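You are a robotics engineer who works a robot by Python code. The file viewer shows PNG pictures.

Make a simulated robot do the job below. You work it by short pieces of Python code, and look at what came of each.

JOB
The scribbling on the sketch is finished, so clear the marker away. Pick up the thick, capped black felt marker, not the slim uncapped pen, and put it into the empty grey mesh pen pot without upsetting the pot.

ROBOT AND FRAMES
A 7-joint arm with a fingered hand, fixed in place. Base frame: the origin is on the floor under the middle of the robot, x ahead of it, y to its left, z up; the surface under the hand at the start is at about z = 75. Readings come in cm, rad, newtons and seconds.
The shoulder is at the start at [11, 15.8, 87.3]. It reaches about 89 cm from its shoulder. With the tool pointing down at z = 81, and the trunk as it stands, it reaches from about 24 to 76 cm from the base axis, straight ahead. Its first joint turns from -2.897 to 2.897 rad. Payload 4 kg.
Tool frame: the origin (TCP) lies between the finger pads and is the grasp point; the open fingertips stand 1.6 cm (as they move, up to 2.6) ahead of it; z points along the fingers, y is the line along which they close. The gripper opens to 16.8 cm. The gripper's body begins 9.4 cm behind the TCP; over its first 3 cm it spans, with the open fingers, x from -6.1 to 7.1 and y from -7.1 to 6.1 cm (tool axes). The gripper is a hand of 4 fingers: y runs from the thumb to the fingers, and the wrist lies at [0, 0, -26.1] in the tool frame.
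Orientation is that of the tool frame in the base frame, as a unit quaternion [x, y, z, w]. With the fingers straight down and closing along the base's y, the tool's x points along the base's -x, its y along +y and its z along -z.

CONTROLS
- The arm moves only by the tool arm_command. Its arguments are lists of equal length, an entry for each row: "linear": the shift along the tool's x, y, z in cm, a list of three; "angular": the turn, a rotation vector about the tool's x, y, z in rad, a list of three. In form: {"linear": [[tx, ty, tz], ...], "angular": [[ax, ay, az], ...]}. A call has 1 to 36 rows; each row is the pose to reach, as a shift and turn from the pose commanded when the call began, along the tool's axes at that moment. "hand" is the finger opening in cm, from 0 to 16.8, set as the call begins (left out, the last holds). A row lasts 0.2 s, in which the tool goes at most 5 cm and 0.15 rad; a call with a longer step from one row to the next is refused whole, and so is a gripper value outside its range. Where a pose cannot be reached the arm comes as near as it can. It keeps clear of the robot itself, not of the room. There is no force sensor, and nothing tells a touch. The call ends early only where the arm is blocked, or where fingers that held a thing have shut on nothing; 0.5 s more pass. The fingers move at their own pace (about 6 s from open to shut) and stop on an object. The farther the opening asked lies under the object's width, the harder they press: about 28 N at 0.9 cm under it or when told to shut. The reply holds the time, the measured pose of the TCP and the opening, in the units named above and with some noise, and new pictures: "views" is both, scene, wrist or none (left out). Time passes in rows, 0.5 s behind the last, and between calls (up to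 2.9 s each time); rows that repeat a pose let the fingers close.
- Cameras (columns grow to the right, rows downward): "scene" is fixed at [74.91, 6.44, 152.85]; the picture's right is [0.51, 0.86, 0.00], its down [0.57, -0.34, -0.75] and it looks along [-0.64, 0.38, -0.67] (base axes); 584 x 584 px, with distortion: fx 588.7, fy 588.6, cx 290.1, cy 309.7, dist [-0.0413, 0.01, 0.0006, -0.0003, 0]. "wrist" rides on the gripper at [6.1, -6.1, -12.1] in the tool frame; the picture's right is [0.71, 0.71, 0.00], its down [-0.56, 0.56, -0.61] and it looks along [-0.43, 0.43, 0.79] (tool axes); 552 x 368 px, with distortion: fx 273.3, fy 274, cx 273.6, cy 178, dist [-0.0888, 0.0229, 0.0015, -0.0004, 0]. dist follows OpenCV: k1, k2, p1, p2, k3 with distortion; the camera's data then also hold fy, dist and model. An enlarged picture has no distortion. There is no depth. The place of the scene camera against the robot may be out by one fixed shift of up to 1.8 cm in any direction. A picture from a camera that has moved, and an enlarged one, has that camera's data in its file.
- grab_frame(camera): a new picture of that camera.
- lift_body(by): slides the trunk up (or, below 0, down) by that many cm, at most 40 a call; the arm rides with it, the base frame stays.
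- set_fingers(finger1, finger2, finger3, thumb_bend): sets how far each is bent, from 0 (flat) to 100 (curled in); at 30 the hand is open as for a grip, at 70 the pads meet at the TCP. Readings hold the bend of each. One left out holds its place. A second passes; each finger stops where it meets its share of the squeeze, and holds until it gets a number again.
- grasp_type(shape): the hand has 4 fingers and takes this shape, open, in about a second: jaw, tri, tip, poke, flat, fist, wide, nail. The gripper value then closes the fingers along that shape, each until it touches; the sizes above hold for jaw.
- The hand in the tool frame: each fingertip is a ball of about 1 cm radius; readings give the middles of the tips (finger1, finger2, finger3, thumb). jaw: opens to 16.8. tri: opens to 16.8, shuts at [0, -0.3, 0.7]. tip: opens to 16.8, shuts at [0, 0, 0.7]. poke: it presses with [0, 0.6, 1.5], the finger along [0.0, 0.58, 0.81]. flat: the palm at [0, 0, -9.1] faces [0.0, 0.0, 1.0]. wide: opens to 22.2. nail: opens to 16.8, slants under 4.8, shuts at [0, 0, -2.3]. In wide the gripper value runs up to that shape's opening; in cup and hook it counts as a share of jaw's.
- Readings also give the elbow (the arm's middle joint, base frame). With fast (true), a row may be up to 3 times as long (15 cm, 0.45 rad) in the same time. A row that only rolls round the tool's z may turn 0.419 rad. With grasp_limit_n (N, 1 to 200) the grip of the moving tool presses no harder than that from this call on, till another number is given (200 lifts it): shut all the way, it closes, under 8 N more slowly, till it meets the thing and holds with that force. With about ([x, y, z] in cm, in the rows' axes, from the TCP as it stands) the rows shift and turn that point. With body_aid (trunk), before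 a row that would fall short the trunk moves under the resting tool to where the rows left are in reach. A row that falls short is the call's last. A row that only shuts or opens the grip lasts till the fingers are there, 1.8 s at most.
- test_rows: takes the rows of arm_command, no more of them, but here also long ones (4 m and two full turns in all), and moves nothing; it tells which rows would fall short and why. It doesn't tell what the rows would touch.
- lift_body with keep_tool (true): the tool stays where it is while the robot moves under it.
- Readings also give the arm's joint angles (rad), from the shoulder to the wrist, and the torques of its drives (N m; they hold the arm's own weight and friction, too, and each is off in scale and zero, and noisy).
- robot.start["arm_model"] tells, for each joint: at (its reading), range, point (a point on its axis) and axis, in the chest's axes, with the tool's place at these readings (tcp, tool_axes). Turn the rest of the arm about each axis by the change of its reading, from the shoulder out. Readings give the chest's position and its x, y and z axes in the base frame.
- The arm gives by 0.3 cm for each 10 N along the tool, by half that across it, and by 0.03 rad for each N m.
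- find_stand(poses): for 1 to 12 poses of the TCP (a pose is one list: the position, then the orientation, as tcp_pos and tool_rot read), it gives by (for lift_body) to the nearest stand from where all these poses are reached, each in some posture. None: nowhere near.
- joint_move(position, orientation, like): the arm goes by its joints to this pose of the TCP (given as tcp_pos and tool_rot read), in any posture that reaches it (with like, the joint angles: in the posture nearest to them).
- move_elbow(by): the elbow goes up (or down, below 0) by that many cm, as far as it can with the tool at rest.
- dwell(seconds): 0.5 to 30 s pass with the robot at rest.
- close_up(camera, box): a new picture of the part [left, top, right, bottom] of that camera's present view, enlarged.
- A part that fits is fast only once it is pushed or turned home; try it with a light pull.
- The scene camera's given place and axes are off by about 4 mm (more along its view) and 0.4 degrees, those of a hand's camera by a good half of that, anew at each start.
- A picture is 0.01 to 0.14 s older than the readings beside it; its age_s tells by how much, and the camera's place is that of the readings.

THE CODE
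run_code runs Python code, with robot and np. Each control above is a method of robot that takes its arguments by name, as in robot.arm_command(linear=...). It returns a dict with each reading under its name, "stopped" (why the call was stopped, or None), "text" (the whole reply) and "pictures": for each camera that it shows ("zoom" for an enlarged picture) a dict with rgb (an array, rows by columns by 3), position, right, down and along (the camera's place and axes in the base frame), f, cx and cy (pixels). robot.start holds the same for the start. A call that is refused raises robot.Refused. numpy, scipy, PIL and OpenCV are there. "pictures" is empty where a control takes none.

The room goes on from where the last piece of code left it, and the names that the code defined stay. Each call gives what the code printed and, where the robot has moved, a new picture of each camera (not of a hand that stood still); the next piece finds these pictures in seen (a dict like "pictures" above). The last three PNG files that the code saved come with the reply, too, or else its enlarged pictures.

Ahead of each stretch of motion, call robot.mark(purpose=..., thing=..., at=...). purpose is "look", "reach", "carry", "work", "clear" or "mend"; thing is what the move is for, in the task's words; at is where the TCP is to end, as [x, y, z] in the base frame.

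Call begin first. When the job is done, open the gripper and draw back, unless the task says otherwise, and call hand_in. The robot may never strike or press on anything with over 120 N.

Request:
begin()

```text
The code runs in /workdir/runs/start0.
time: 0.0
tcp_pos: [1.17, 41.63, 108.58]
tool_rot: [0.0, 1.0, 0.0, 0.0]
gripper_width: 16.79
shape: jaw
bend: [30.0, 30.0, 30.0, 30.0]
fingertips: [[9.33, -0.02, 0.65], [-0.02, 9.28, 0.76], [-9.27, 0.0, 0.76], [0.01, -9.32, 0.7]]
joint angles: [-1.264, -0.67, -0.068, 1.3, 0.0, 1.911, 0.363]
joint torques: [-0.67, -0.13, -6.77, -5.39, 0.09, 0.08, 0.0]
elbow: [10.38, 17.52, 121.77]
trunk travel left (down, up): [-43.7, 15.3]
chest position: [-0.02, 0.03, 95.25]
chest axes: [[1.0, 0.0, 0.0], [0.0, 1.0, -0.0002], [0.0, 0.0002, 1.0]]
at 0 s; pictures: scene, wrist
```

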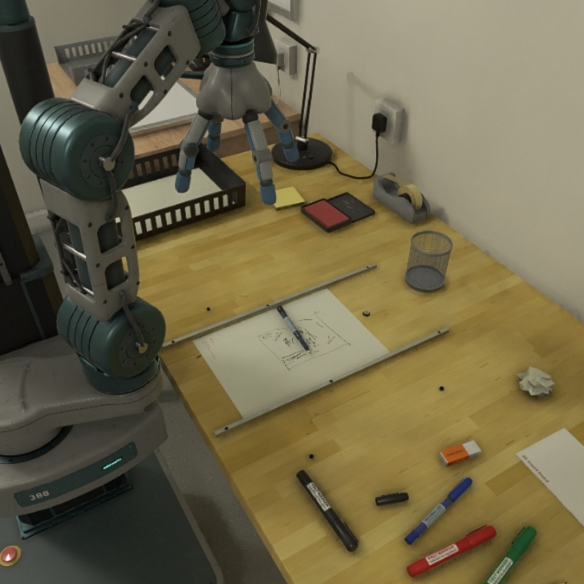

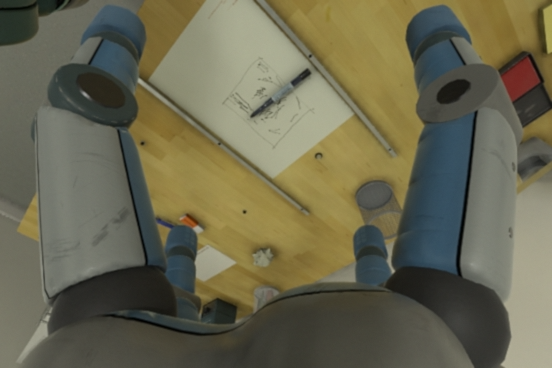

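```python
import json
s=robot.start
print({k:(v if k not in('pictures',) else None) for k,v in s.items()})
for c,p in s['pictures'].items():
    print(c,{k:v for k,v in p.items() if k!='rgb'})
from PIL import Image
z1=robot.close_up(camera='scene',box=[280,450,400,570])
z2=robot.close_up(camera='scene',box=[375,210,475,310])
z3=robot.close_up(camera='scene',box=[240,270,380,410])
for z in (z1,z2,z3):
    p=z['pictures']['zoom'];print({k:v for k,v in p.items() if k!='rgb'},p['rgb'].shape)
```

```text
{'stopped': None, 'text': 'time: 0.0\ntcp_pos: [1.17, 41.63, 108.58]\ntool_rot: [0.0, 1.0, 0.0, 0.0]\ngripper_width: 16.79\nshape: jaw\nbend: [30.0, 30.0, 30.0, 30.0]\nfingertips: [[9.33, -0.02, 0.65], [-0.02, 9.28, 0.76], [-9.27, 0.0, 0.76], [0.01, -9.32, 0.7]]\njoint angles: [-1.264, -0.67, -0.068, 1.3, 0.0, 1.911, 0.363]\njoint torques: [-0.67, -0.13, -6.77, -5.39, 0.09, 0.08, 0.0]\nelbow: [10.38, 17.52, 121.77]\ntrunk travel left (down, up): [-43.7, 15.3]\nchest position: [-0.02, 0.03, 95.25]\nchest axes: [[1.0, 0.0, 0.0], [0.0, 1.0, -0.0002], [0.0, 0.0002, 1.0]]', 'time': 0.0, 'tcp_pos': [1.17, 41.63, 108.58], 'tool_rot': [0.0, 1.0, 0.0, 0.0], 'gripper_width': 16.79, 'shape': 'jaw', 'bend': [30.0, 30.0, 30.0, 30.0], 'fingertips': [[9.33, -0.02, 0.65], [-0.02, 9.28, 0.76], [-9.27, 0.0, 0.76], [0.01, -9.32, 0.7]], 'joint angles': [-1.264, -0.67, -0.068, 1.3, 0.0, 1.911, 0.363], 'joint torques': [-0.67, -0.13, -6.77, -5.39, 0.09, 0.08, 0.0], 'elbow': [10.38, 17.52, 121.77], 'trunk travel left (down, up)': [-43.7, 15.3], 'chest position': [-0.02, 0.03, 95.25], 'chest axes': [[1.0, 0.0, 0.0], [0.0, 1.0, -0.0002], [0.0, 0.0002, 1.0]], 'pictures': None, 'arm_model': {'at': [-1.26327, -0.67038, -0.06877, 1.29975, -0.00052, 1.91061, 0.36338], 'range': [[-2.86234, 2.86234], [-2.35619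, 2.35619], [-1.46608, 2.05949], [0.03491, 2.56563], [-1.46608, 1.46608], [-2.00713, 2.00713], [-3.00197, 3.00197]], 'point': [[6.0, -0.02, -15.97], [11.03, 15.8, -7.97], [11.03, 15.8, 0.01], [10.4, 17.46, 26.42], [3.75, 34.98, 36.87], [1.24, 41.58, 39.36], [1.24, 41.58, 32.36]], 'axis': [[0.0, 0.0002, -1.0], [0.0, 0.0002, -1.0], [-0.9349, -0.3549, 0.0], [-0.9349, -0.3549, 0.0], [-0.1183, 0.3118, -0.9427], [-0.9347, -0.3555, -0.0002], [0.0001, 0.0003, -1.0]], 'slides': [False, False, False, False, False, False, False], 'tcp': [1.24, 41.59, 13.29], 'tool_axes': [[-1.0, -0.0001, -0.0001], [-0.0001, 1.0, 0.0003], [0.0001, 0.0003, -1.0]]}}
scene {'position': array([ 74.91,   6.44, 152.85]), 'right': array([0.5071, 0.8619, 0.    ]), 'down': array([ 0.5735, -0.3374, -0.7465]), 'along': array([-0.6434,  0.3786, -0.6653]), 'f': 588.7, 'cx': 290.1, 'cy': 309.7, 'fy': 588.6, 'dist': array([-0.0413,  0.01  ,  0.0006, -0.0003,  0.    ]), 'model': 'radial', 'age_s': 0.034}
wrist {'position': array([ -4.84,  35.41, 120.75]), 'right': array([-0.7076,  0.7066, -0.001 ]), 'down': array([0.5579, 0.5596, 0.613 ]), 'along': array([ 0.4337,  0.4331, -0.7902]), 'f': 273.3, 'cx': 273.6, 'cy': 178.0, 'fy': 274.0, 'dist': array([-0.0888,  0.0229,  0.0015, -0.0004,  0.    ]), 'model': 'radial', 'age_s': 0.029}
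{'position': array([ 74.91,   6.44, 152.85]), 'right': array([0.5071, 0.8619, 0.    ]), 'down': array([ 0.5735, -0.3374, -0.7465]), 'along': array([-0.6434,  0.3786, -0.6653]), 'f': 2818.9, 'cx': 50.7, 'cy': -673.2, 'age_s': 0.034} (584, 584, 3)
{'position': array([ 74.91,   6.44, 152.85]), 'right': array([0.5071, 0.8619, 0.    ]), 'down': array([ 0.5735, -0.3374, -0.7465]), 'along': array([-0.6434,  0.3786, -0.6653]), 'f': 3404.0, 'cx': -491.5, 'cy': 581.2, 'age_s': 0.034} (584, 584, 3)
{'position': array([ 74.91,   6.44, 152.85]), 'right': array([0.5071, 0.8619, 0.    ]), 'down': array([ 0.5735, -0.3374, -0.7465]), 'along': array([-0.6434,  0.3786, -0.6653]), 'f': 2450.2, 'cx': 208.8, 'cy': 165.6, 'age_s': 0.034} (584, 584, 3)
at 0 s; pictures: 002_zoom.png, 003_zoom.png, 004_zoom.png
```

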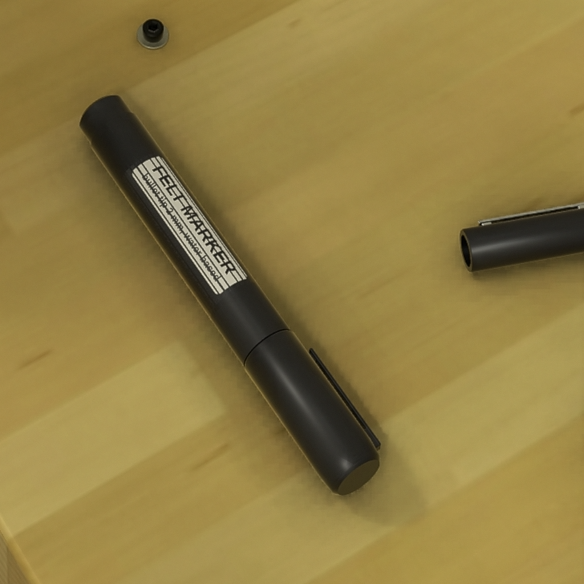

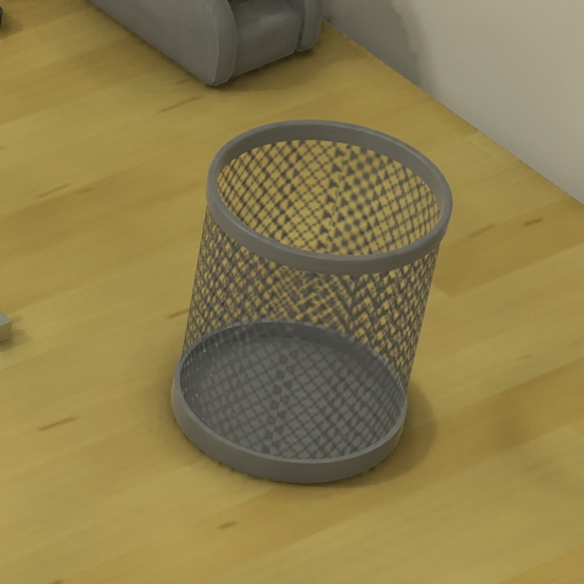

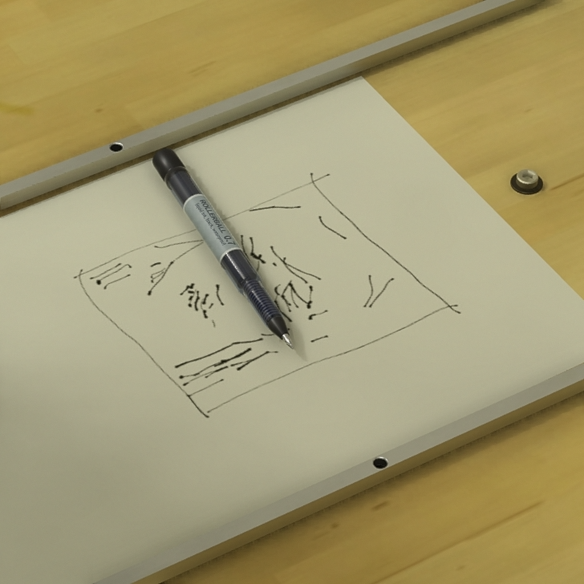

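```python
import cv2
from scipy.spatial.transform import Rotation as R
def ray(p,u,v):
    f=p['f'];fy=p.get('fy',f)
    if 'dist' in p and p['dist'] is not None:
        K=np.array([[f,0,p['cx']],[0,fy,p['cy']],[0,0,1.]])
        x,y=cv2.undistortPoints(np.array([[[u,v]]],float),K,np.array(p['dist'],float))[0,0]
    else:
        x,y=(u-p['cx'])/f,(v-p['cy'])/fy
    d=np.array(p['along'])+x*np.array(p['right'])+y*np.array(p['down'])
    return np.array(p['position'],float),d/np.linalg.norm(d)
def onz(p,u,v,z):
    o,d=ray(p,u,v);return o+d*(z-o[2])/d[2]
def proj(p,X):
    X=np.atleast_2d(X)-np.array(p['position'])
    c=np.stack([X@np.array(p['right']),X@np.array(p['down']),X@np.array(p['along'])],1)
    f=p['f'];fy=p.get('fy',f)
    K=np.array([[f,0,p['cx']],[0,fy,p['cy']],[0,0,1.]])
    d=np.array(p['dist'],float) if 'dist' in p else np.zeros(5)
    return cv2.projectPoints(c,np.zeros(3),np.zeros(3),K,d)[0][:,0]
def tri(*rays):
    A=np.zeros((3,3));b=np.zeros(3)
    for o,d in rays:
        M=np.eye(3)-np.outer(d,d);A+=M;b+=M@o
    X=np.linalg.solve(A,b)
    return X,[np.linalg.norm(np.cross(X-o,d)) for o,d in rays]
S0=s['pictures']['scene'];W0=s['pictures']['wrist']
Z1,Z2,Z3=[z['pictures']['zoom'] for z in (z1,z2,z3)]
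np.set_printoptions(precision=2,suppress=True)
print('marker',onz(Z1,100,110,75.9),onz(Z1,357,477,75.9))
print('pot base',onz(Z2,290,405,75))
w1=robot.close_up(camera='wrist',box=[215,40,345,180])['pictures']['zoom']
w2=robot.close_up(camera='wrist',box=[330,140,430,240])['pictures']['zoom']
w3=robot.close_up(camera='wrist',box=[125,120,325,280])['pictures']['zoom']
print(w1['rgb'].shape,w2['rgb'].shape,w3['rgb'].shape)
```

```text
marker [33.01 32.89 75.9 ] [46.8  32.99 75.9 ]
pot base [ 5.76 80.23 75.  ]
(372, 552, 3) (372, 552, 3) (372, 552, 3)
at 0 s; pictures: 005_zoom.png, 006_zoom.png, 007_zoom.png
```

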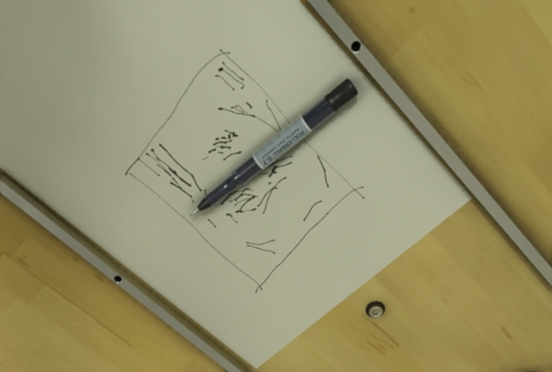

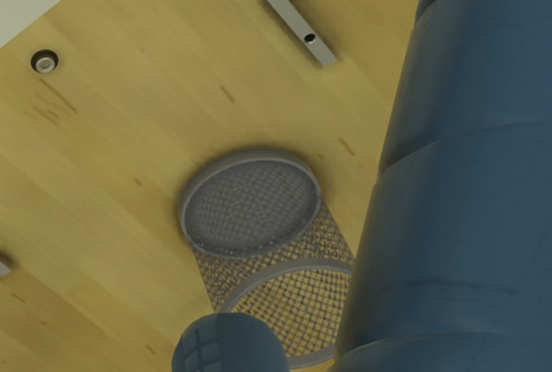

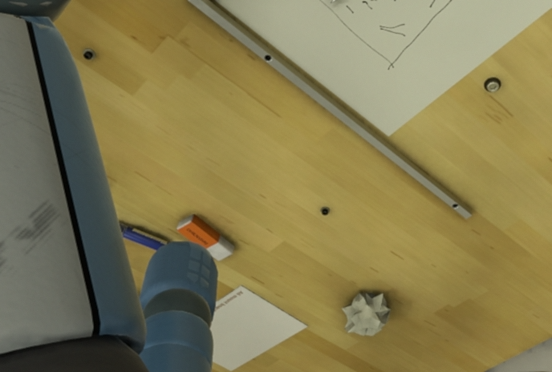

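```python
pairs=[('A',Z3,(79,274),w1,(223,52)),('B',Z3,(312,179),w1,(357,190)),('C',Z3,(455,308),w1,(260,288)),('D',Z3,(207,413),w1,(128,173)),
('screw',Z3,(527,178),w1,(375,311)),('h1',Z3,(116,147),w1,(356,46)),('h2',Z3,(380,463),w1,(118,279)),('scr2',Z1,(153,26),w3,(88,55)),('potbase',Z2,(290,395),w2,(250,207))]
for n,a,pa,b,pb in pairs:
    X,e=tri(ray(a,*pa),ray(b,*pb))
    print(n,X,np.round(e,2),onz(a,*pa,75),onz(b,*pb,75))
z4=robot.close_up(camera='scene',box=[340,340,584,584])['pictures']['zoom']
z5=robot.close_up(camera='scene',box=[290,60,584,354])['pictures']['zoom']
z6=robot.close_up(camera='scene',box=[150,30,340,220])['pictures']['zoom']
```

```text
A [ 4.32 41.43 76.4 ] [0.16 0.16] [ 3.02 41.89 75.  ] [ 4.66 41.78 75.  ]
B [ 4.31 53.65 76.51] [0.09 0.09] [ 2.93 54.48 75.  ] [ 4.64 54.37 75.  ]
C [14.38 54.71 76.13] [0.02 0.02] [13.49 55.39 75.  ] [14.87 55.22 75.  ]
D [14.26 42.2  76.16] [0.14 0.14] [13.33 42.59 75.  ] [14.8  42.52 75.  ]
screw [ 9.52 62.01 76.69] [0.06 0.06] [ 8.05 63.32 75.  ] [10.05 62.95 75.  ]
h1 [-1.5  46.51 77.28] [0.13 0.13] [-3.8  47.57 75.  ] [-1.29 47.23 75.  ]
h2 [20.74 46.6  76.8 ] [0.11 0.11] [19.47 47.42 75.  ] [21.83 47.17 75.  ]
scr2 [31.42 35.99 76.21] [0.15 0.15] [30.72 36.3  75.  ] [32.47 36.15 75.  ]
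potbase [ 7.23 78.43 77.03] [0.18 0.18] [ 5.3  80.61 75.  ] [ 7.76 80.15 75.  ]
at 0 s; pictures: 008_zoom.png, 009_zoom.png, 010_zoom.png
```

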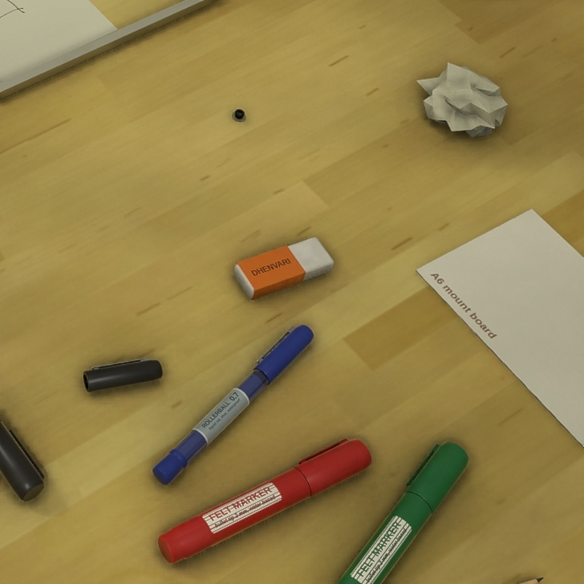

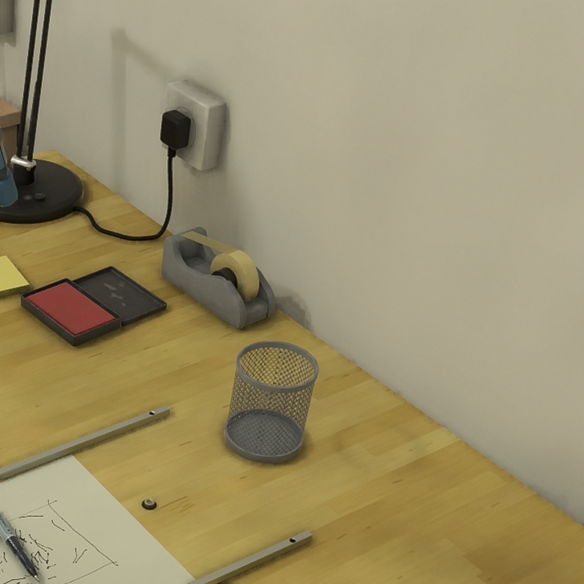

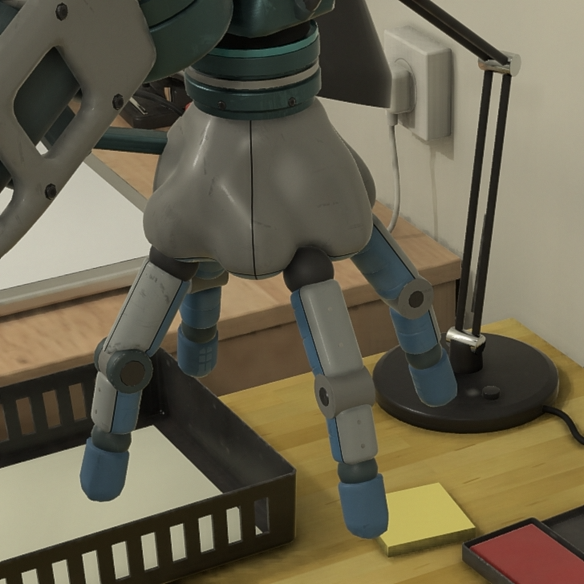

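```python
def tips(r):
    return np.array(r['tcp_pos'])+R.from_quat(r['tool_rot']).apply(np.array(r['fingertips']))
def draw(p,pts,name,rad=None,scale=1):
    im=np.ascontiguousarray(p['rgb']).copy()
    if scale!=1: im=cv2.resize(im,None,fx=scale,fy=scale,interpolation=cv2.INTER_CUBIC)
    for X,uv in zip(pts,proj(p,pts)):
        c=tuple(int(round((a+.5)*scale-.5)) for a in uv)
        cv2.circle(im,c,1,(255,0,0),-1)
        if rad: cv2.circle(im,c,int(scale*p['f']*rad/((X-p['position'])@p['along'])),(255,0,0),1)
    Image.fromarray(im).save(name)
T=tips(s);print(T,proj(z6,T))
draw(z6,T,'a.png',1.0,2)
draw(W0,T,'b.png',1.0,2)
```

```text
[[ -8.16  41.61 107.93]
 [  1.19  50.91 107.82]
 [ 10.44  41.63 107.82]
 [  1.16  32.31 107.88]] [[212.33 377.28]
 [447.65 408.55]
 [380.2  535.74]
 [121.52 499.18]]
at 0 s; pictures: a.png, b.png
```

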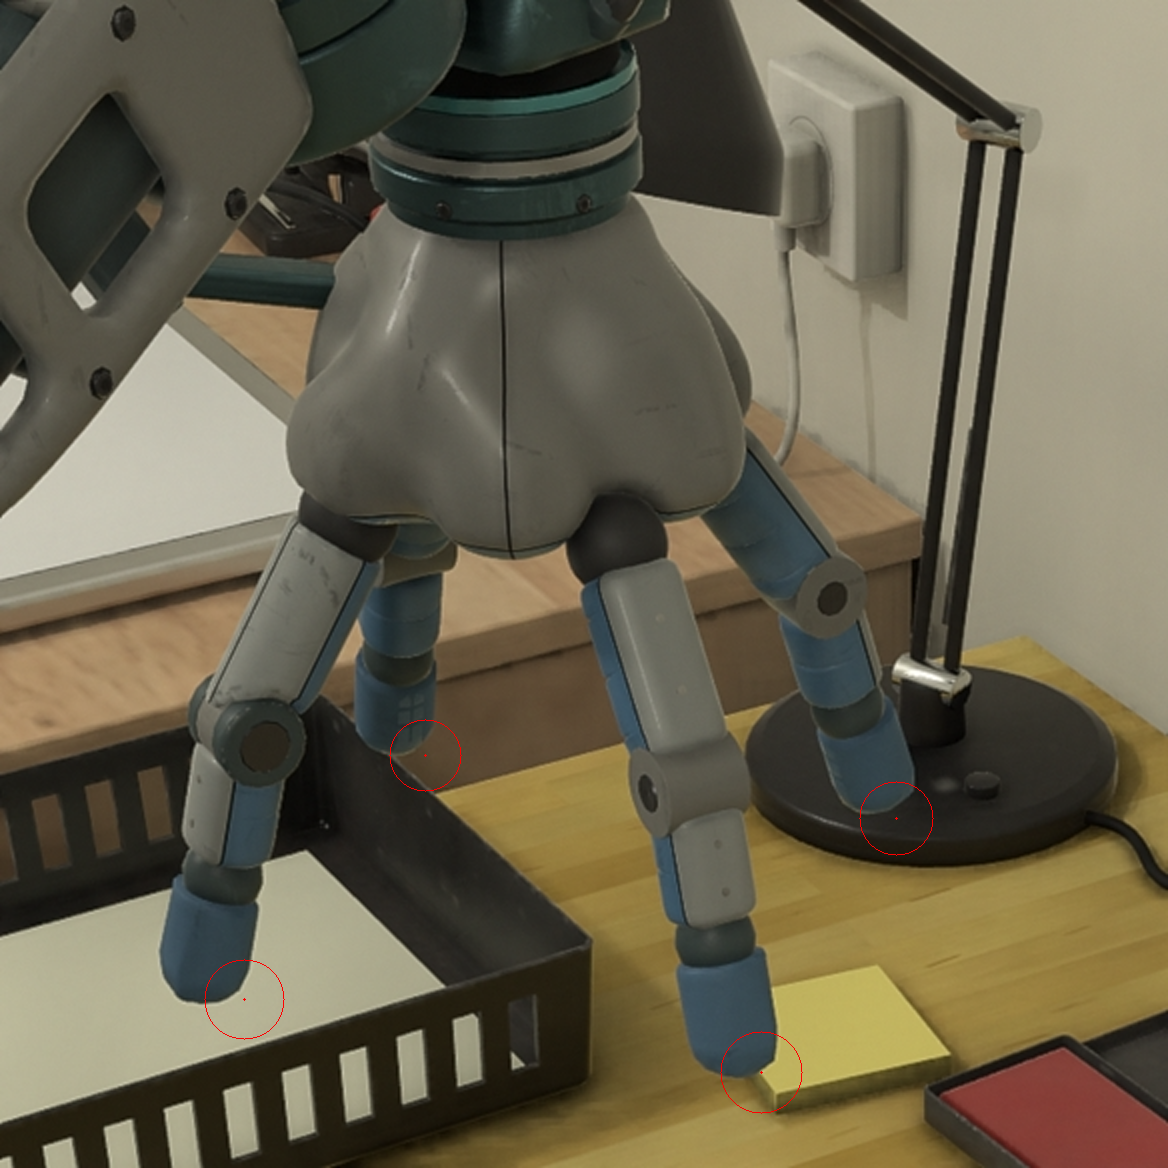

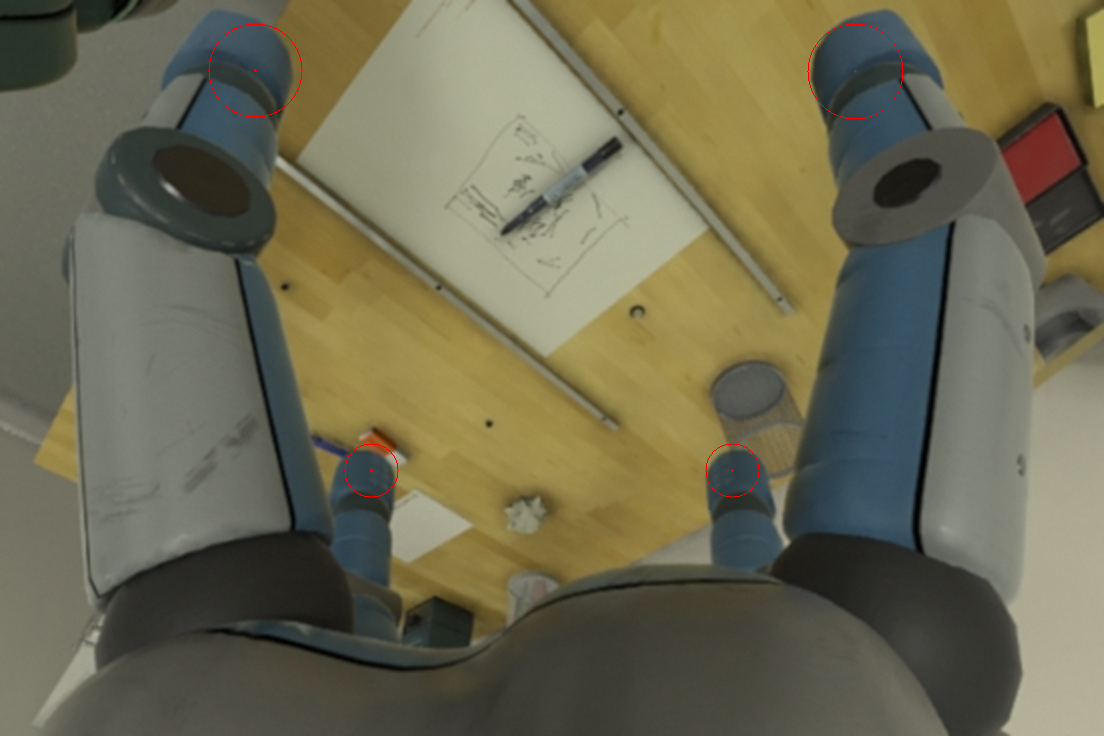

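```python
from scipy.optimize import least_squares
def sh(p,d):
    q=dict(p);q['position']=np.array(p['position'])+d;return q
for al in (-1,0,1):
    d=0.73*S0['right']+0.95*S0['down']+al*S0['along']
    print('along',al,d)
    for n,a,pa,b,pb in pairs:
        X,e=tri(ray(sh(a,d),*pa),ray(b,*pb));print('  ',n,X,np.round(e[0],2))
D=0.73*S0['right']+0.95*S0['down']
def circ(c,r,z,n=360):
    t=np.linspace(0,2*np.pi,n);return np.stack([c[0]+r*np.cos(t),c[1]+r*np.sin(t),np.full(n,z)],1)
top=np.array([(207,187),(222,147),(260,127),(315,120),(370,128),(420,153),(447,183),(453,205),(440,232),(400,252),(345,260),(290,252),(240,228),(215,205)],float)
bot=np.array([(171,400),(180,428),(210,457),(255,477),(305,484),(355,477),(390,453),(404,428)],float)
def fitpot(p,zt):
    def res(x):
        a=proj(p,circ(x[:2],x[2],zt+x[3],2000));b=proj(p,circ(x[:2],x[4],zt,2000))
        return np.r_[[np.min(np.linalg.norm(a-q,axis=1)) for q in top],[np.min(np.linalg.norm(b-q,axis=1)) for q in bot]]
    c=onz(p,288,408,zt)
    r=least_squares(res,[c[0],c[1],4.2,10,4.2],diff_step=1e-4);return r.x,r.fun
x,f=fitpot(sh(Z2,D),75.);print(x,f)
draw(sh(Z2,D),np.r_[circ(x[:2],x[2],75+x[3],90),circ(x[:2],x[4],75,90)],'a.png')
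p=sh(Z1,D)
print('marker',onz(p,101,113,75.9),onz(p,357,476,75.9))
print('edges',onz(p,244,364,75.9),onz(p,290,331,75.9),onz(p,92,147,75.9),onz(p,134,116,75.9))
print('screw',onz(p,153,36,75),'cap',onz(p,466,250,75.6))
print('wall',onz(sh(z5,D),320,340,75),onz(sh(z5,D),580,528,75))
print('front edge',onz(sh(S0,D),165,365,75),onz(sh(S0,D),288,578,75))
print('tape',onz(sh(z5,D),242,330,75),onz(sh(z5,D),275,315,75))
z7=robot.close_up(camera='scene',box=[280,462,378,560])['pictures']['zoom']
Image.fromarray(cv2.resize((255*(z7['rgb']/255.)**0.6).astype(np.uint8),None,fx=2,fy=2,interpolation=cv2.INTER_CUBIC)).save('b.png')
```

```text
along -1 [ 1.56 -0.07 -0.04]
   A [ 4.65 41.78 75.04] 0.01
   B [ 4.62 54.33 75.1 ] 0.01
   C [14.96 55.34 74.83] 0.05
   D [14.85 42.54 74.9 ] 0.01
   screw [ 9.97 62.86 75.34] 0.09
   h1 [-1.35 47.03 75.84] 0.01
   h2 [21.48 47.01 75.6 ] 0.01
   scr2 [32.37 36.15 75.12] 0.01
   potbase [ 7.59 79.67 75.68] 0.13
along 0 [ 0.92  0.31 -0.71]
   A [ 4.66 41.8  75.08] 0.04
   B [ 4.61 54.3  75.12] 0.02
   C [14.91 55.27 74.93] 0.02
   D [14.81 42.54 75.  ] 0.02
   screw [ 9.93 62.76 75.4 ] 0.04
   h1 [-1.35 47.05 75.82] 0.02
   h2 [21.4  46.98 75.73] 0.01
   scr2 [32.22 36.17 75.33] 0.04
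   potbase [ 7.56 79.46 75.76] 0.04
along 1 [ 0.27  0.69 -1.37]
   A [ 4.66 41.83 75.11] 0.07
   B [ 4.6  54.27 75.15] 0.04
   C [14.86 55.21 75.02] 0.01
   D [14.77 42.54 75.11] 0.04
   screw [ 9.9  62.67 75.47] 0.0
   h1 [-1.34 47.07 75.79] 0.04
   h2 [21.33 46.94 75.86] 0.01
   scr2 [32.06 36.19 75.53] 0.06
   potbase [ 7.52 79.26 75.84] 0.05
[ 7.45 79.54  4.13  9.71  4.14] [0.92 0.62 0.61 0.29 1.07 0.38 0.71 0.46 0.16 1.8  0.18 0.54 0.21 0.95
 0.81 0.59 0.16 0.35 0.37 0.83 1.19 1.4 ]
marker [34.42 32.92 75.9 ] [47.95 33.07 75.9 ]
edges [43.57 32.18 75.9 ] [43.4  33.89 75.9 ] [35.3  32.07 75.9 ] [35.03 33.75 75.9 ]
screw [32.36 36.14 75.  ] cap [43.78 39.99 75.6 ]
wall [-3.6  97.69 75.  ] [34.   97.22 75.  ]
front edge [ 2.69 23.88 75.  ] [46.61 23.63 75.  ]
tape [-9.98 91.06 75.  ] [-10.51  96.67  75.  ]
at 0 s; pictures: a.png, b.png
```

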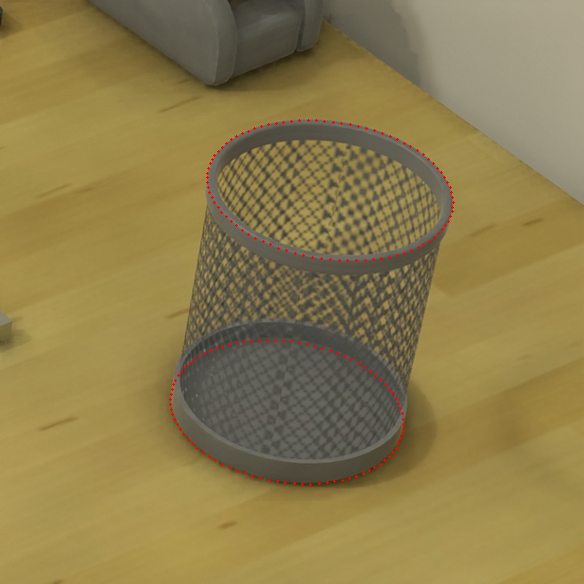

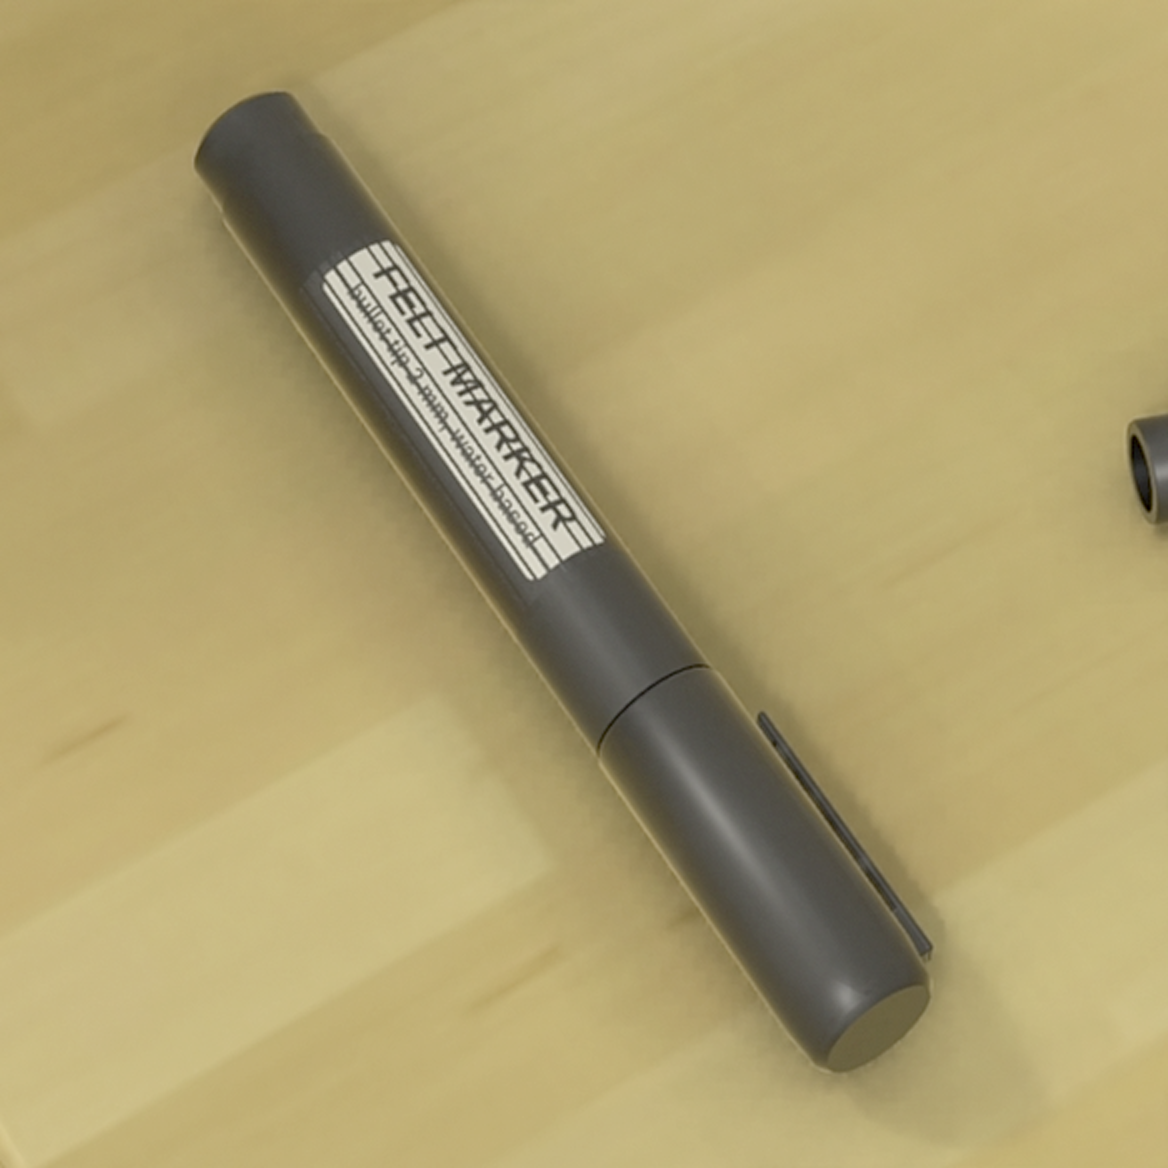

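```python
cmdP=np.array([1.2,41.61,108.56]);cmdR=R.from_quat([0,1,0,0])
def rows(poses,P=None,Q=None):
    P=cmdP if P is None else P;Q=cmdR if Q is None else Q
    return dict(linear=[Q.inv().apply(p-P).tolist() for p,q in poses],angular=[(Q.inv()*q).as_rotvec().tolist() for p,q in poses])
def slerp(a,b,t): return a*R.from_rotvec((a.inv()*b).as_rotvec()*t)
def ease(t): t=np.clip(t,0,1);return t*t*(3-2*t)
def bez(pts,t):
    pts=[np.array(p,float) for p in pts]
    while len(pts)>1: pts=[a*(1-t)+b*t for a,b in zip(pts,pts[1:])]
    return pts[0]
def ori(zax,u):  # u: direction of the tool's (1,-1,0) diagonal
    zax=np.array(zax,float);u=np.array(u,float);v=np.cross(zax,u)
    return R.from_matrix(np.stack([(u+v)/2**.5,(v-u)/2**.5,zax],1))
a=np.radians(0.6)
Rg=ori([0,0,-1],[-np.cos(a),-np.sin(a),0])
Pg=np.array([37.7,32.95,77.3]);pot=np.array([7.45,79.54])
def placeR(az,pit):
    az,pit=np.radians([az,pit]);h=np.array([np.cos(az),np.sin(az),0]);up=np.array([0,0,1.])
    return ori(h*np.cos(pit)-up*np.sin(pit),up*np.cos(pit)+h*np.sin(pit)),h
print(Rg.as_quat(),(cmdR.inv()*Rg).as_rotvec())
for az in (95,110,125):
    Rp,h=placeR(az,15)
    Pp=np.r_[pot,88.6]+0.3*h
    path=[(Pg+[0,0,8],Rg),(Pg,Rg),(Pg+[0,0,6],Rg)]
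    for t in np.linspace(0,1,21)[1:]:
        path.append((bez([Pg+[0,0,6],Pg+[0,0,24],Pp+[0,0,18],Pp+[0,0,10]],t),slerp(Rg,Rp,ease(t))))
    path.append((Pp,Rp))
    print(az,(Rg.inv()*Rp).magnitude(),robot.test_rows(**rows(path))['text'])
```

```text
[0.38 0.93 0.   0.  ] [0.   0.   0.77]
95 1.8989574123851825 every row is in reach
fingertips at the last pose, as now bent (base frame): [[13.8, 82.8, 94.8], [14.1, 79.4, 82.1], [1.0, 78.3, 82.1], [0.7, 81.6, 94.8]]
110 1.7330321761268264 every row is in reach
fingertips at the last pose, as now bent (base frame): [[12.7, 84.3, 94.8], [13.9, 81.1, 82.1], [1.6, 76.6, 82.1], [0.4, 79.8, 94.8]]
125 1.5857917543401672 would fall short: row 9, 10, 11, 12, 13, 14, 15, 16, 17, 18 (row 9: joint 5 at its end (1 is at the shoulder); short by 0.7 cm and 0.017 rad; another posture of the arm reaches the last pose; with body_aid the robot looks for a place from which the rows are in reach)
fingertips at the last pose, as now bent (base frame): [[11.3, 85.5, 94.8], [13.3, 82.7, 82.1], [2.5, 75.2, 82.1], [0.6, 78.0, 94.8]]
at 0 s; pictures: scene, wrist
```

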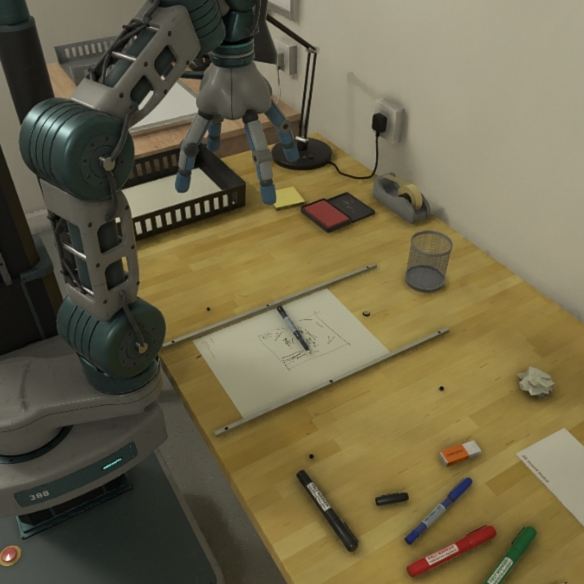

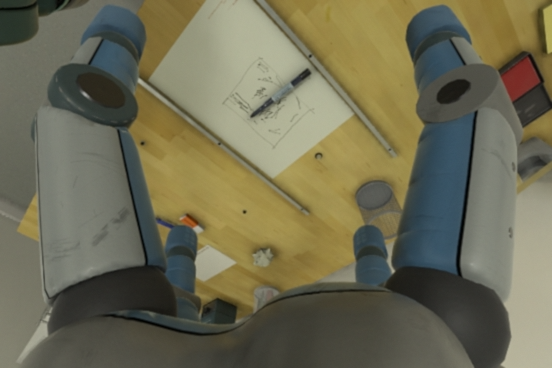

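```python
def go(poses,**kw):
    global cmdP,cmdR
    r=robot.arm_command(**rows(poses),**kw)
    cmdP,cmdR=np.array(poses[-1][0],float),poses[-1][1]
    print(r['text']);print('stopped',r['stopped'],'err',np.array(r['tcp_pos'])-cmdP,np.degrees((R.from_quat(r['tool_rot'])*cmdR.inv()).as_rotvec()))
    return r
Pa=np.array([37.7,32.95,81.0])
N=19
path=[(bez([cmdP,cmdP+[16,-3,-4],Pa+[0,0,16],Pa],ease(t)),slerp(cmdR,Rg,ease(t*1.15))) for t in np.linspace(0,1,N+1)[1:]]
print(robot.test_rows(**rows(path))['text'])
robot.mark(purpose='reach',thing='thick capped black felt marker',at=Pa.tolist())
r1=go(path,hand=6.0)
```

```text
every row is in reach
fingertips at the last pose, as now bent (base frame): [[31.1, 39.5, 80.3], [44.2, 39.6, 80.3], [44.4, 26.5, 80.3], [31.2, 26.3, 80.3]]
time: 4.2
tcp_pos: [37.74, 32.76, 81.07]
tool_rot: [0.378, 0.926, -0.002, 0.002]
gripper_width: 5.93
shape: jaw
bend: [56.0, 56.0, 56.0, 56.0]
fingertips: [[3.98, 0.07, 0.69], [-0.03, 4.0, 0.72], [-3.97, -0.01, 0.67], [0.01, -4.06, 0.69]]
joint angles: [-0.52, -0.44, 0.056, 2.154, 0.003, 0.935, 0.161]
joint torques: [-0.15, -0.45, -8.6, -5.02, 0.07, 0.02, -0.04]
elbow: [23.63, 12.3, 121.41]
joints allow a turn about the tool's z of: [3.142, -3.316]
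trunk travel left (down, up): [-43.7, 15.3]
chest position: [-0.02, 0.02, 95.25]
chest axes: [[1.0, 0.0, 0.0], [0.0, 1.0, -0.0001], [0.0, 0.0001, 1.0]]
stopped None err [ 0.04 -0.19  0.07] [-0.3  -0.13 -0.01]
at 4 s; pictures: scene, wrist
```

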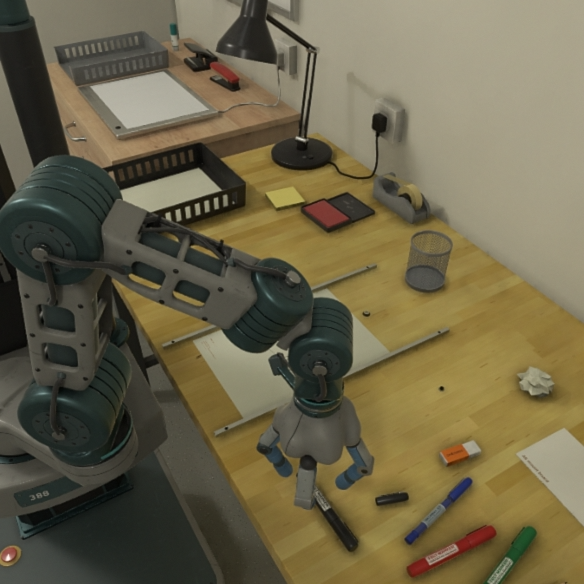

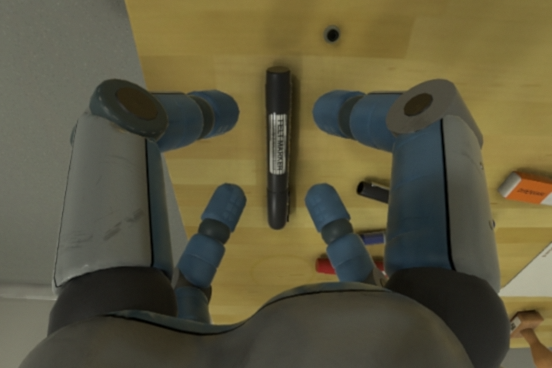

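```python
W1=seen['wrist'];S1=seen['scene']
g=robot.close_up(camera='wrist',box=[120,20,440,240]);w4=g['pictures']['zoom']
print(g['text'])
z8=robot.close_up(camera='scene',box=[235,390,405,560])['pictures']['zoom']
T=tips(r1);print(T)
M=np.array([[34.42,32.92,75.85],[47.95,33.07,75.85],[32.36,36.14,75]])
draw(w4,np.r_[T,M],'a.png',0.9,2)
draw(sh(z8,D),T,'b.png',0.95,2)
print({k:v for k,v in w4.items() if k!='rgb'})
```

```text
1.61 times; it has an f, cx and cy of its own
[[34.95 35.59 80.36]
 [40.56 35.59 80.34]
 [40.57 29.97 80.42]
 [34.89 29.86 80.39]]
{'position': array([29.04, 32.74, 93.27]), 'right': array([-0.01,  1.  , -0.  ]), 'down': array([0.79, 0.01, 0.61]), 'along': array([ 0.61,  0.  , -0.79]), 'f': 439.4, 'cx': 264.2, 'cy': 269.5, 'age_s': 0.029}
at 4 s; pictures: a.png, b.png
```

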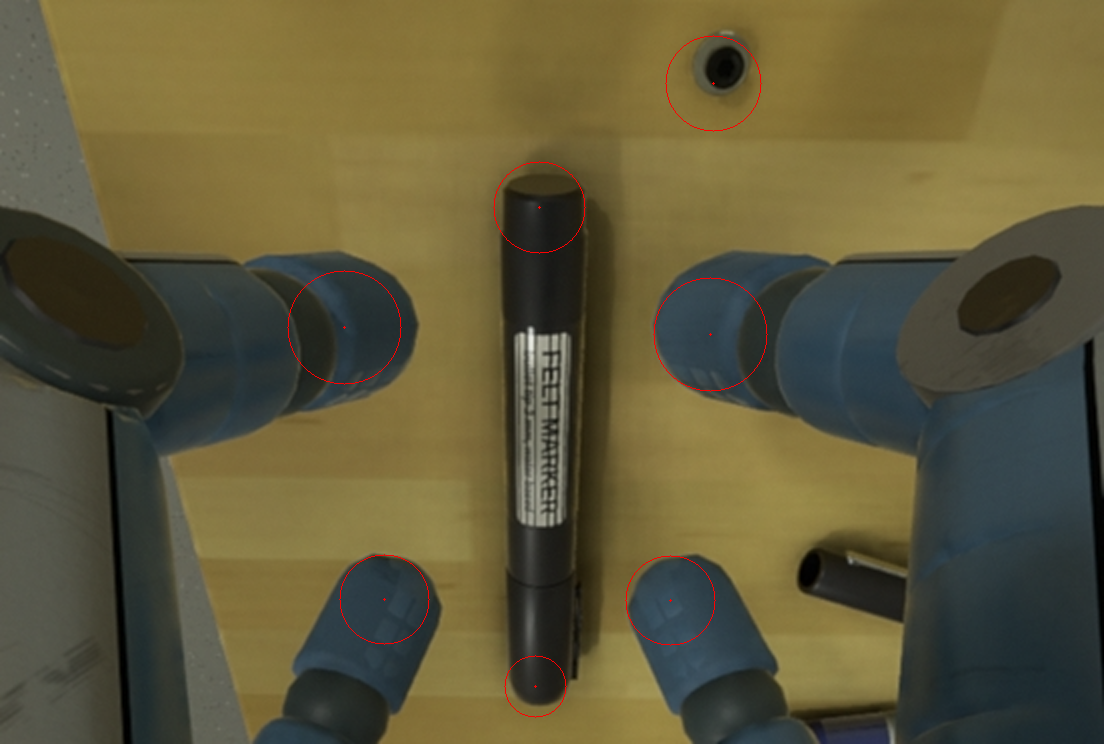

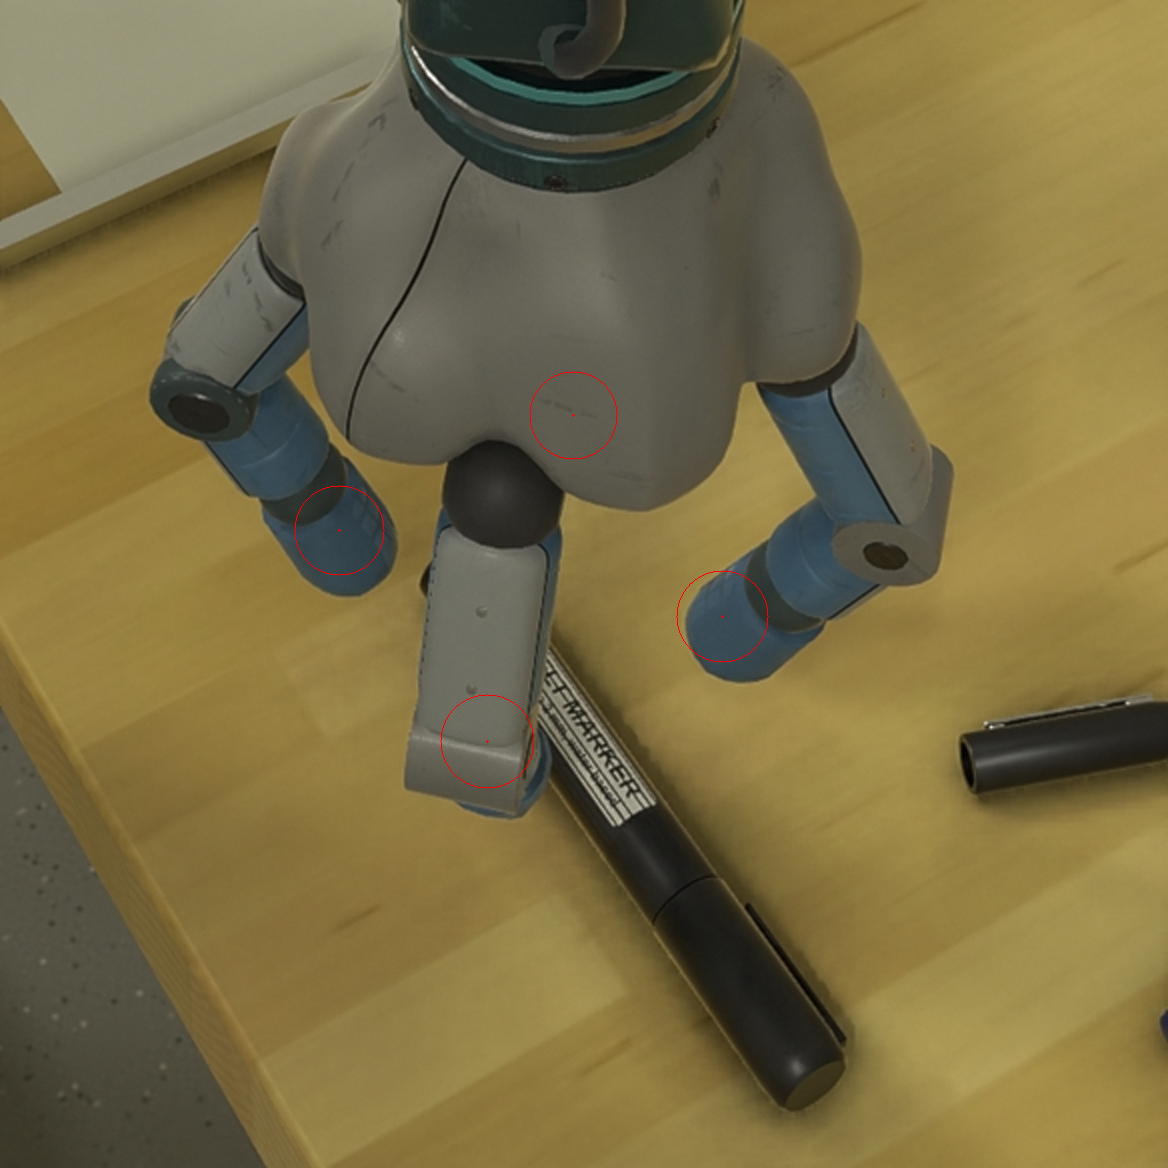

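```python
def corr(p,x):
    q=dict(p);A=np.stack([p['right'],p['down'],p['along']],1)
    q['position']=np.array(p['position'])+A@x[:3];B=A@R.from_rotvec(x[3:6]).as_matrix()
    q['right'],q['down'],q['along']=B.T;return q
h2=lambda u,v:((u+.5)/2-.5,(v+.5)/2-.5)
T0,T1=tips(s),tips(r1)
known=[('s',z6,h2(396,716),T0[0],3),('s',z6,h2(876,776),T0[1],3),('s',z6,h2(733,1036),T0[2],3),('s',z6,h2(205,962),T0[3],3),
('s',z8,h2(350,550),T1[3],3),('s',z8,h2(735,635),T1[1],3),
('w',w4,h2(355,322),T1[3],4),('w',w4,h2(717,320),T1[0],4),('w',w4,h2(392,601),T1[2],3),('w',w4,h2(677,601),T1[1],3)]
free={n:[('s',a,pa,1.5),('w',b,pb,1.5)] for n,a,pa,b,pb in pairs if n!='potbase'}
free['scr2'].append(('w',w4,h2(726,68),2))
free['washer']=[('s',Z1,(153,36),1.5),('w',w4,h2(722,65),2)]
free['tail']=[('s',Z1,(101,113),3),('w',w4,h2(543,185),2)]
free['lab1']=[('s',z7,h2(323,281),3),('w',w4,h2(515,333),2)]
free['lab2']=[('s',z7,h2(533,582),3),('w',w4,h2(516,523),2)]
free['capend']=[('s',Z1,(466,250),2),('w',w4,h2(812,570),2)]
names=list(free)
X0=np.concatenate([tri(*[ray(sh(p,D) if c=='s' else p,*uv) for c,p,uv,_ in free[n]])[0] for n in names])
def res(x):
    cs={'s':x[:6],'w':x[6:12]};o=[x[:3]/1.0,x[3:6]/0.006,x[6:9]/0.2,x[9:12]/0.004]
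    for c,p,uv,X,sg in known:o.append((proj(corr(p,cs[c]),X)[0]-uv)/sg)
    for i,n in enumerate(names):
        X=x[13+3*i:16+3*i]
        for c,p,uv,sg in free[n]:o.append((proj(corr(p,cs[c]),X)[0]-uv)/sg)
        if n in('A','B','C','D'):o.append([(X[2]-x[12]-0.03)/0.03])
        if n=='washer':o.append([(X[2]-x[12]-0.08)/0.05])
        if n=='tail':o.append([(X[2]-x[12]-0.85)/0.05])
    return np.concatenate(o)
sol=least_squares(res,np.r_[np.zeros(12),75,X0],x_scale='jac');x=sol.x
cov=np.linalg.inv(sol.jac.T@sol.jac)
print(x[:3],np.degrees(x[3:6]),x[6:9],np.degrees(x[9:12]),'table',x[12],cov[12,12]**.5,'rms',np.sqrt(np.mean(sol.fun**2)))
for i,n in enumerate(names):print(n,x[13+3*i:16+3*i])
CS,CW,ZT=x[:6],x[6:12],x[12]
p=corr(Z1,CS);print('marker',onz(p,101,113,ZT+.85),onz(p,357,476,ZT+.85),onz(p,244,364,ZT+.85),onz(p,290,331,ZT+.85))
p=corr(w4,CW);print([onz(p,*h2(*uv),ZT+.85) for uv in [(500,235),(587,235),(506,572),(576,572),(539,690)]])
print('pot',fitpot(corr(Z2,CS),ZT)[0])
# knuckle of finger 2, from the side face centre
p=corr(z8,CS);Q=R.from_quat(r1['tool_rot'])
for uv,off in (((886,556),-1.05),((200,411),-1.15)):
    o,d=ray(p,*h2(*uv));o=Q.inv().apply(o-r1['tcp_pos']);d=Q.inv().apply(d);print('knuckle',o+d*(off-o[0])/d[0])
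p=corr(W1,CW)
o,d=ray(p,424,105);o=Q.inv().apply(o-r1['tcp_pos']);d=Q.inv().apply(d);print('knuckle w',o+d*(-1.05-o[1])/d[1])
```

```text
[0.38 0.27 0.84] [-0.32  0.14  0.11] [-0.1   0.05  0.11] [ 0.01 -0.11  0.02] table 75.3049536374824 0.14594338752307026 rms 0.3441866498953947
A [ 4.76 41.71 75.34]
B [ 4.73 54.09 75.34]
C [14.98 54.97 75.33]
D [14.81 42.4  75.34]
screw [10.04 62.45 75.68]
h1 [-1.17 46.91 76.06]
h2 [21.35 46.76 76.1 ]
scr2 [32.05 36.05 75.82]
washer [32.11 36.03 75.38]
tail [34.03 32.86 76.15]
lab1 [36.66 32.36 76.88]
lab2 [41.32 32.38 76.95]
capend [43.42 39.85 75.97]
marker [34.07 32.89 76.15] [47.48 33.01 76.15] [43.14 32.14 76.15] [42.97 33.84 76.15]
[array([34.95, 32.04, 76.15]), array([34.93, 33.72, 76.15]), array([43.47, 32.11, 76.15]), array([43.44, 33.88, 76.15]), array([47.83, 33.02, 76.15])]
pot [ 7.68 78.97  4.08  9.61  4.1 ]
knuckle [-1.05  6.74 -4.74]
knuckle [-1.15 -6.73 -4.91]
knuckle w [ 6.91 -1.05 -5.  ]
at 4 s; pictures: none, as the robot has not moved
```

```python
Pg=np.array([37.25,33.02,76.8])
robot.mark(purpose='reach',thing='thick capped black felt marker',at=Pg.tolist())
P0=cmdP.copy()
r2=go([(P0+(Pg-P0)*t,Rg) for t in (0.2,0.5,0.76,0.92,1.0)])
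w5=robot.close_up(camera='wrist',box=[150,50,400,230])['pictures']['zoom']
z9=robot.close_up(camera='scene',box=[250,435,380,565])['pictures']['zoom']
```

```text
time: 5.5
tcp_pos: [37.24, 33.05, 76.82]
tool_rot: [0.378, 0.926, -0.002, 0.001]
gripper_width: 5.94
shape: jaw
bend: [56.0, 56.0, 56.0, 56.0]
fingertips: [[3.98, 0.07, 0.69], [-0.03, 4.0, 0.72], [-3.97, -0.01, 0.67], [0.01, -4.06, 0.69]]
joint angles: [-0.525, -0.447, 0.145, 2.218, 0.003, 0.782, 0.173]
joint torques: [-1.17, -0.3, -8.59, -4.66, -0.09, -0.05, 0.04]
elbow: [24.57, 14.6, 120.52]
joints allow a turn about the tool's z of: [3.142, -3.316]
trunk travel left (down, up): [-43.7, 15.3]
chest position: [-0.02, 0.02, 95.26]
chest axes: [[1.0, 0.0, 0.0], [0.0, 1.0, -0.0001], [0.0, 0.0001, 1.0]]
stopped None err [-0.01  0.03  0.02] [-0.26 -0.02 -0.01]
at 6 s; pictures: scene, wrist, 022_zoom.png, 023_zoom.png
```

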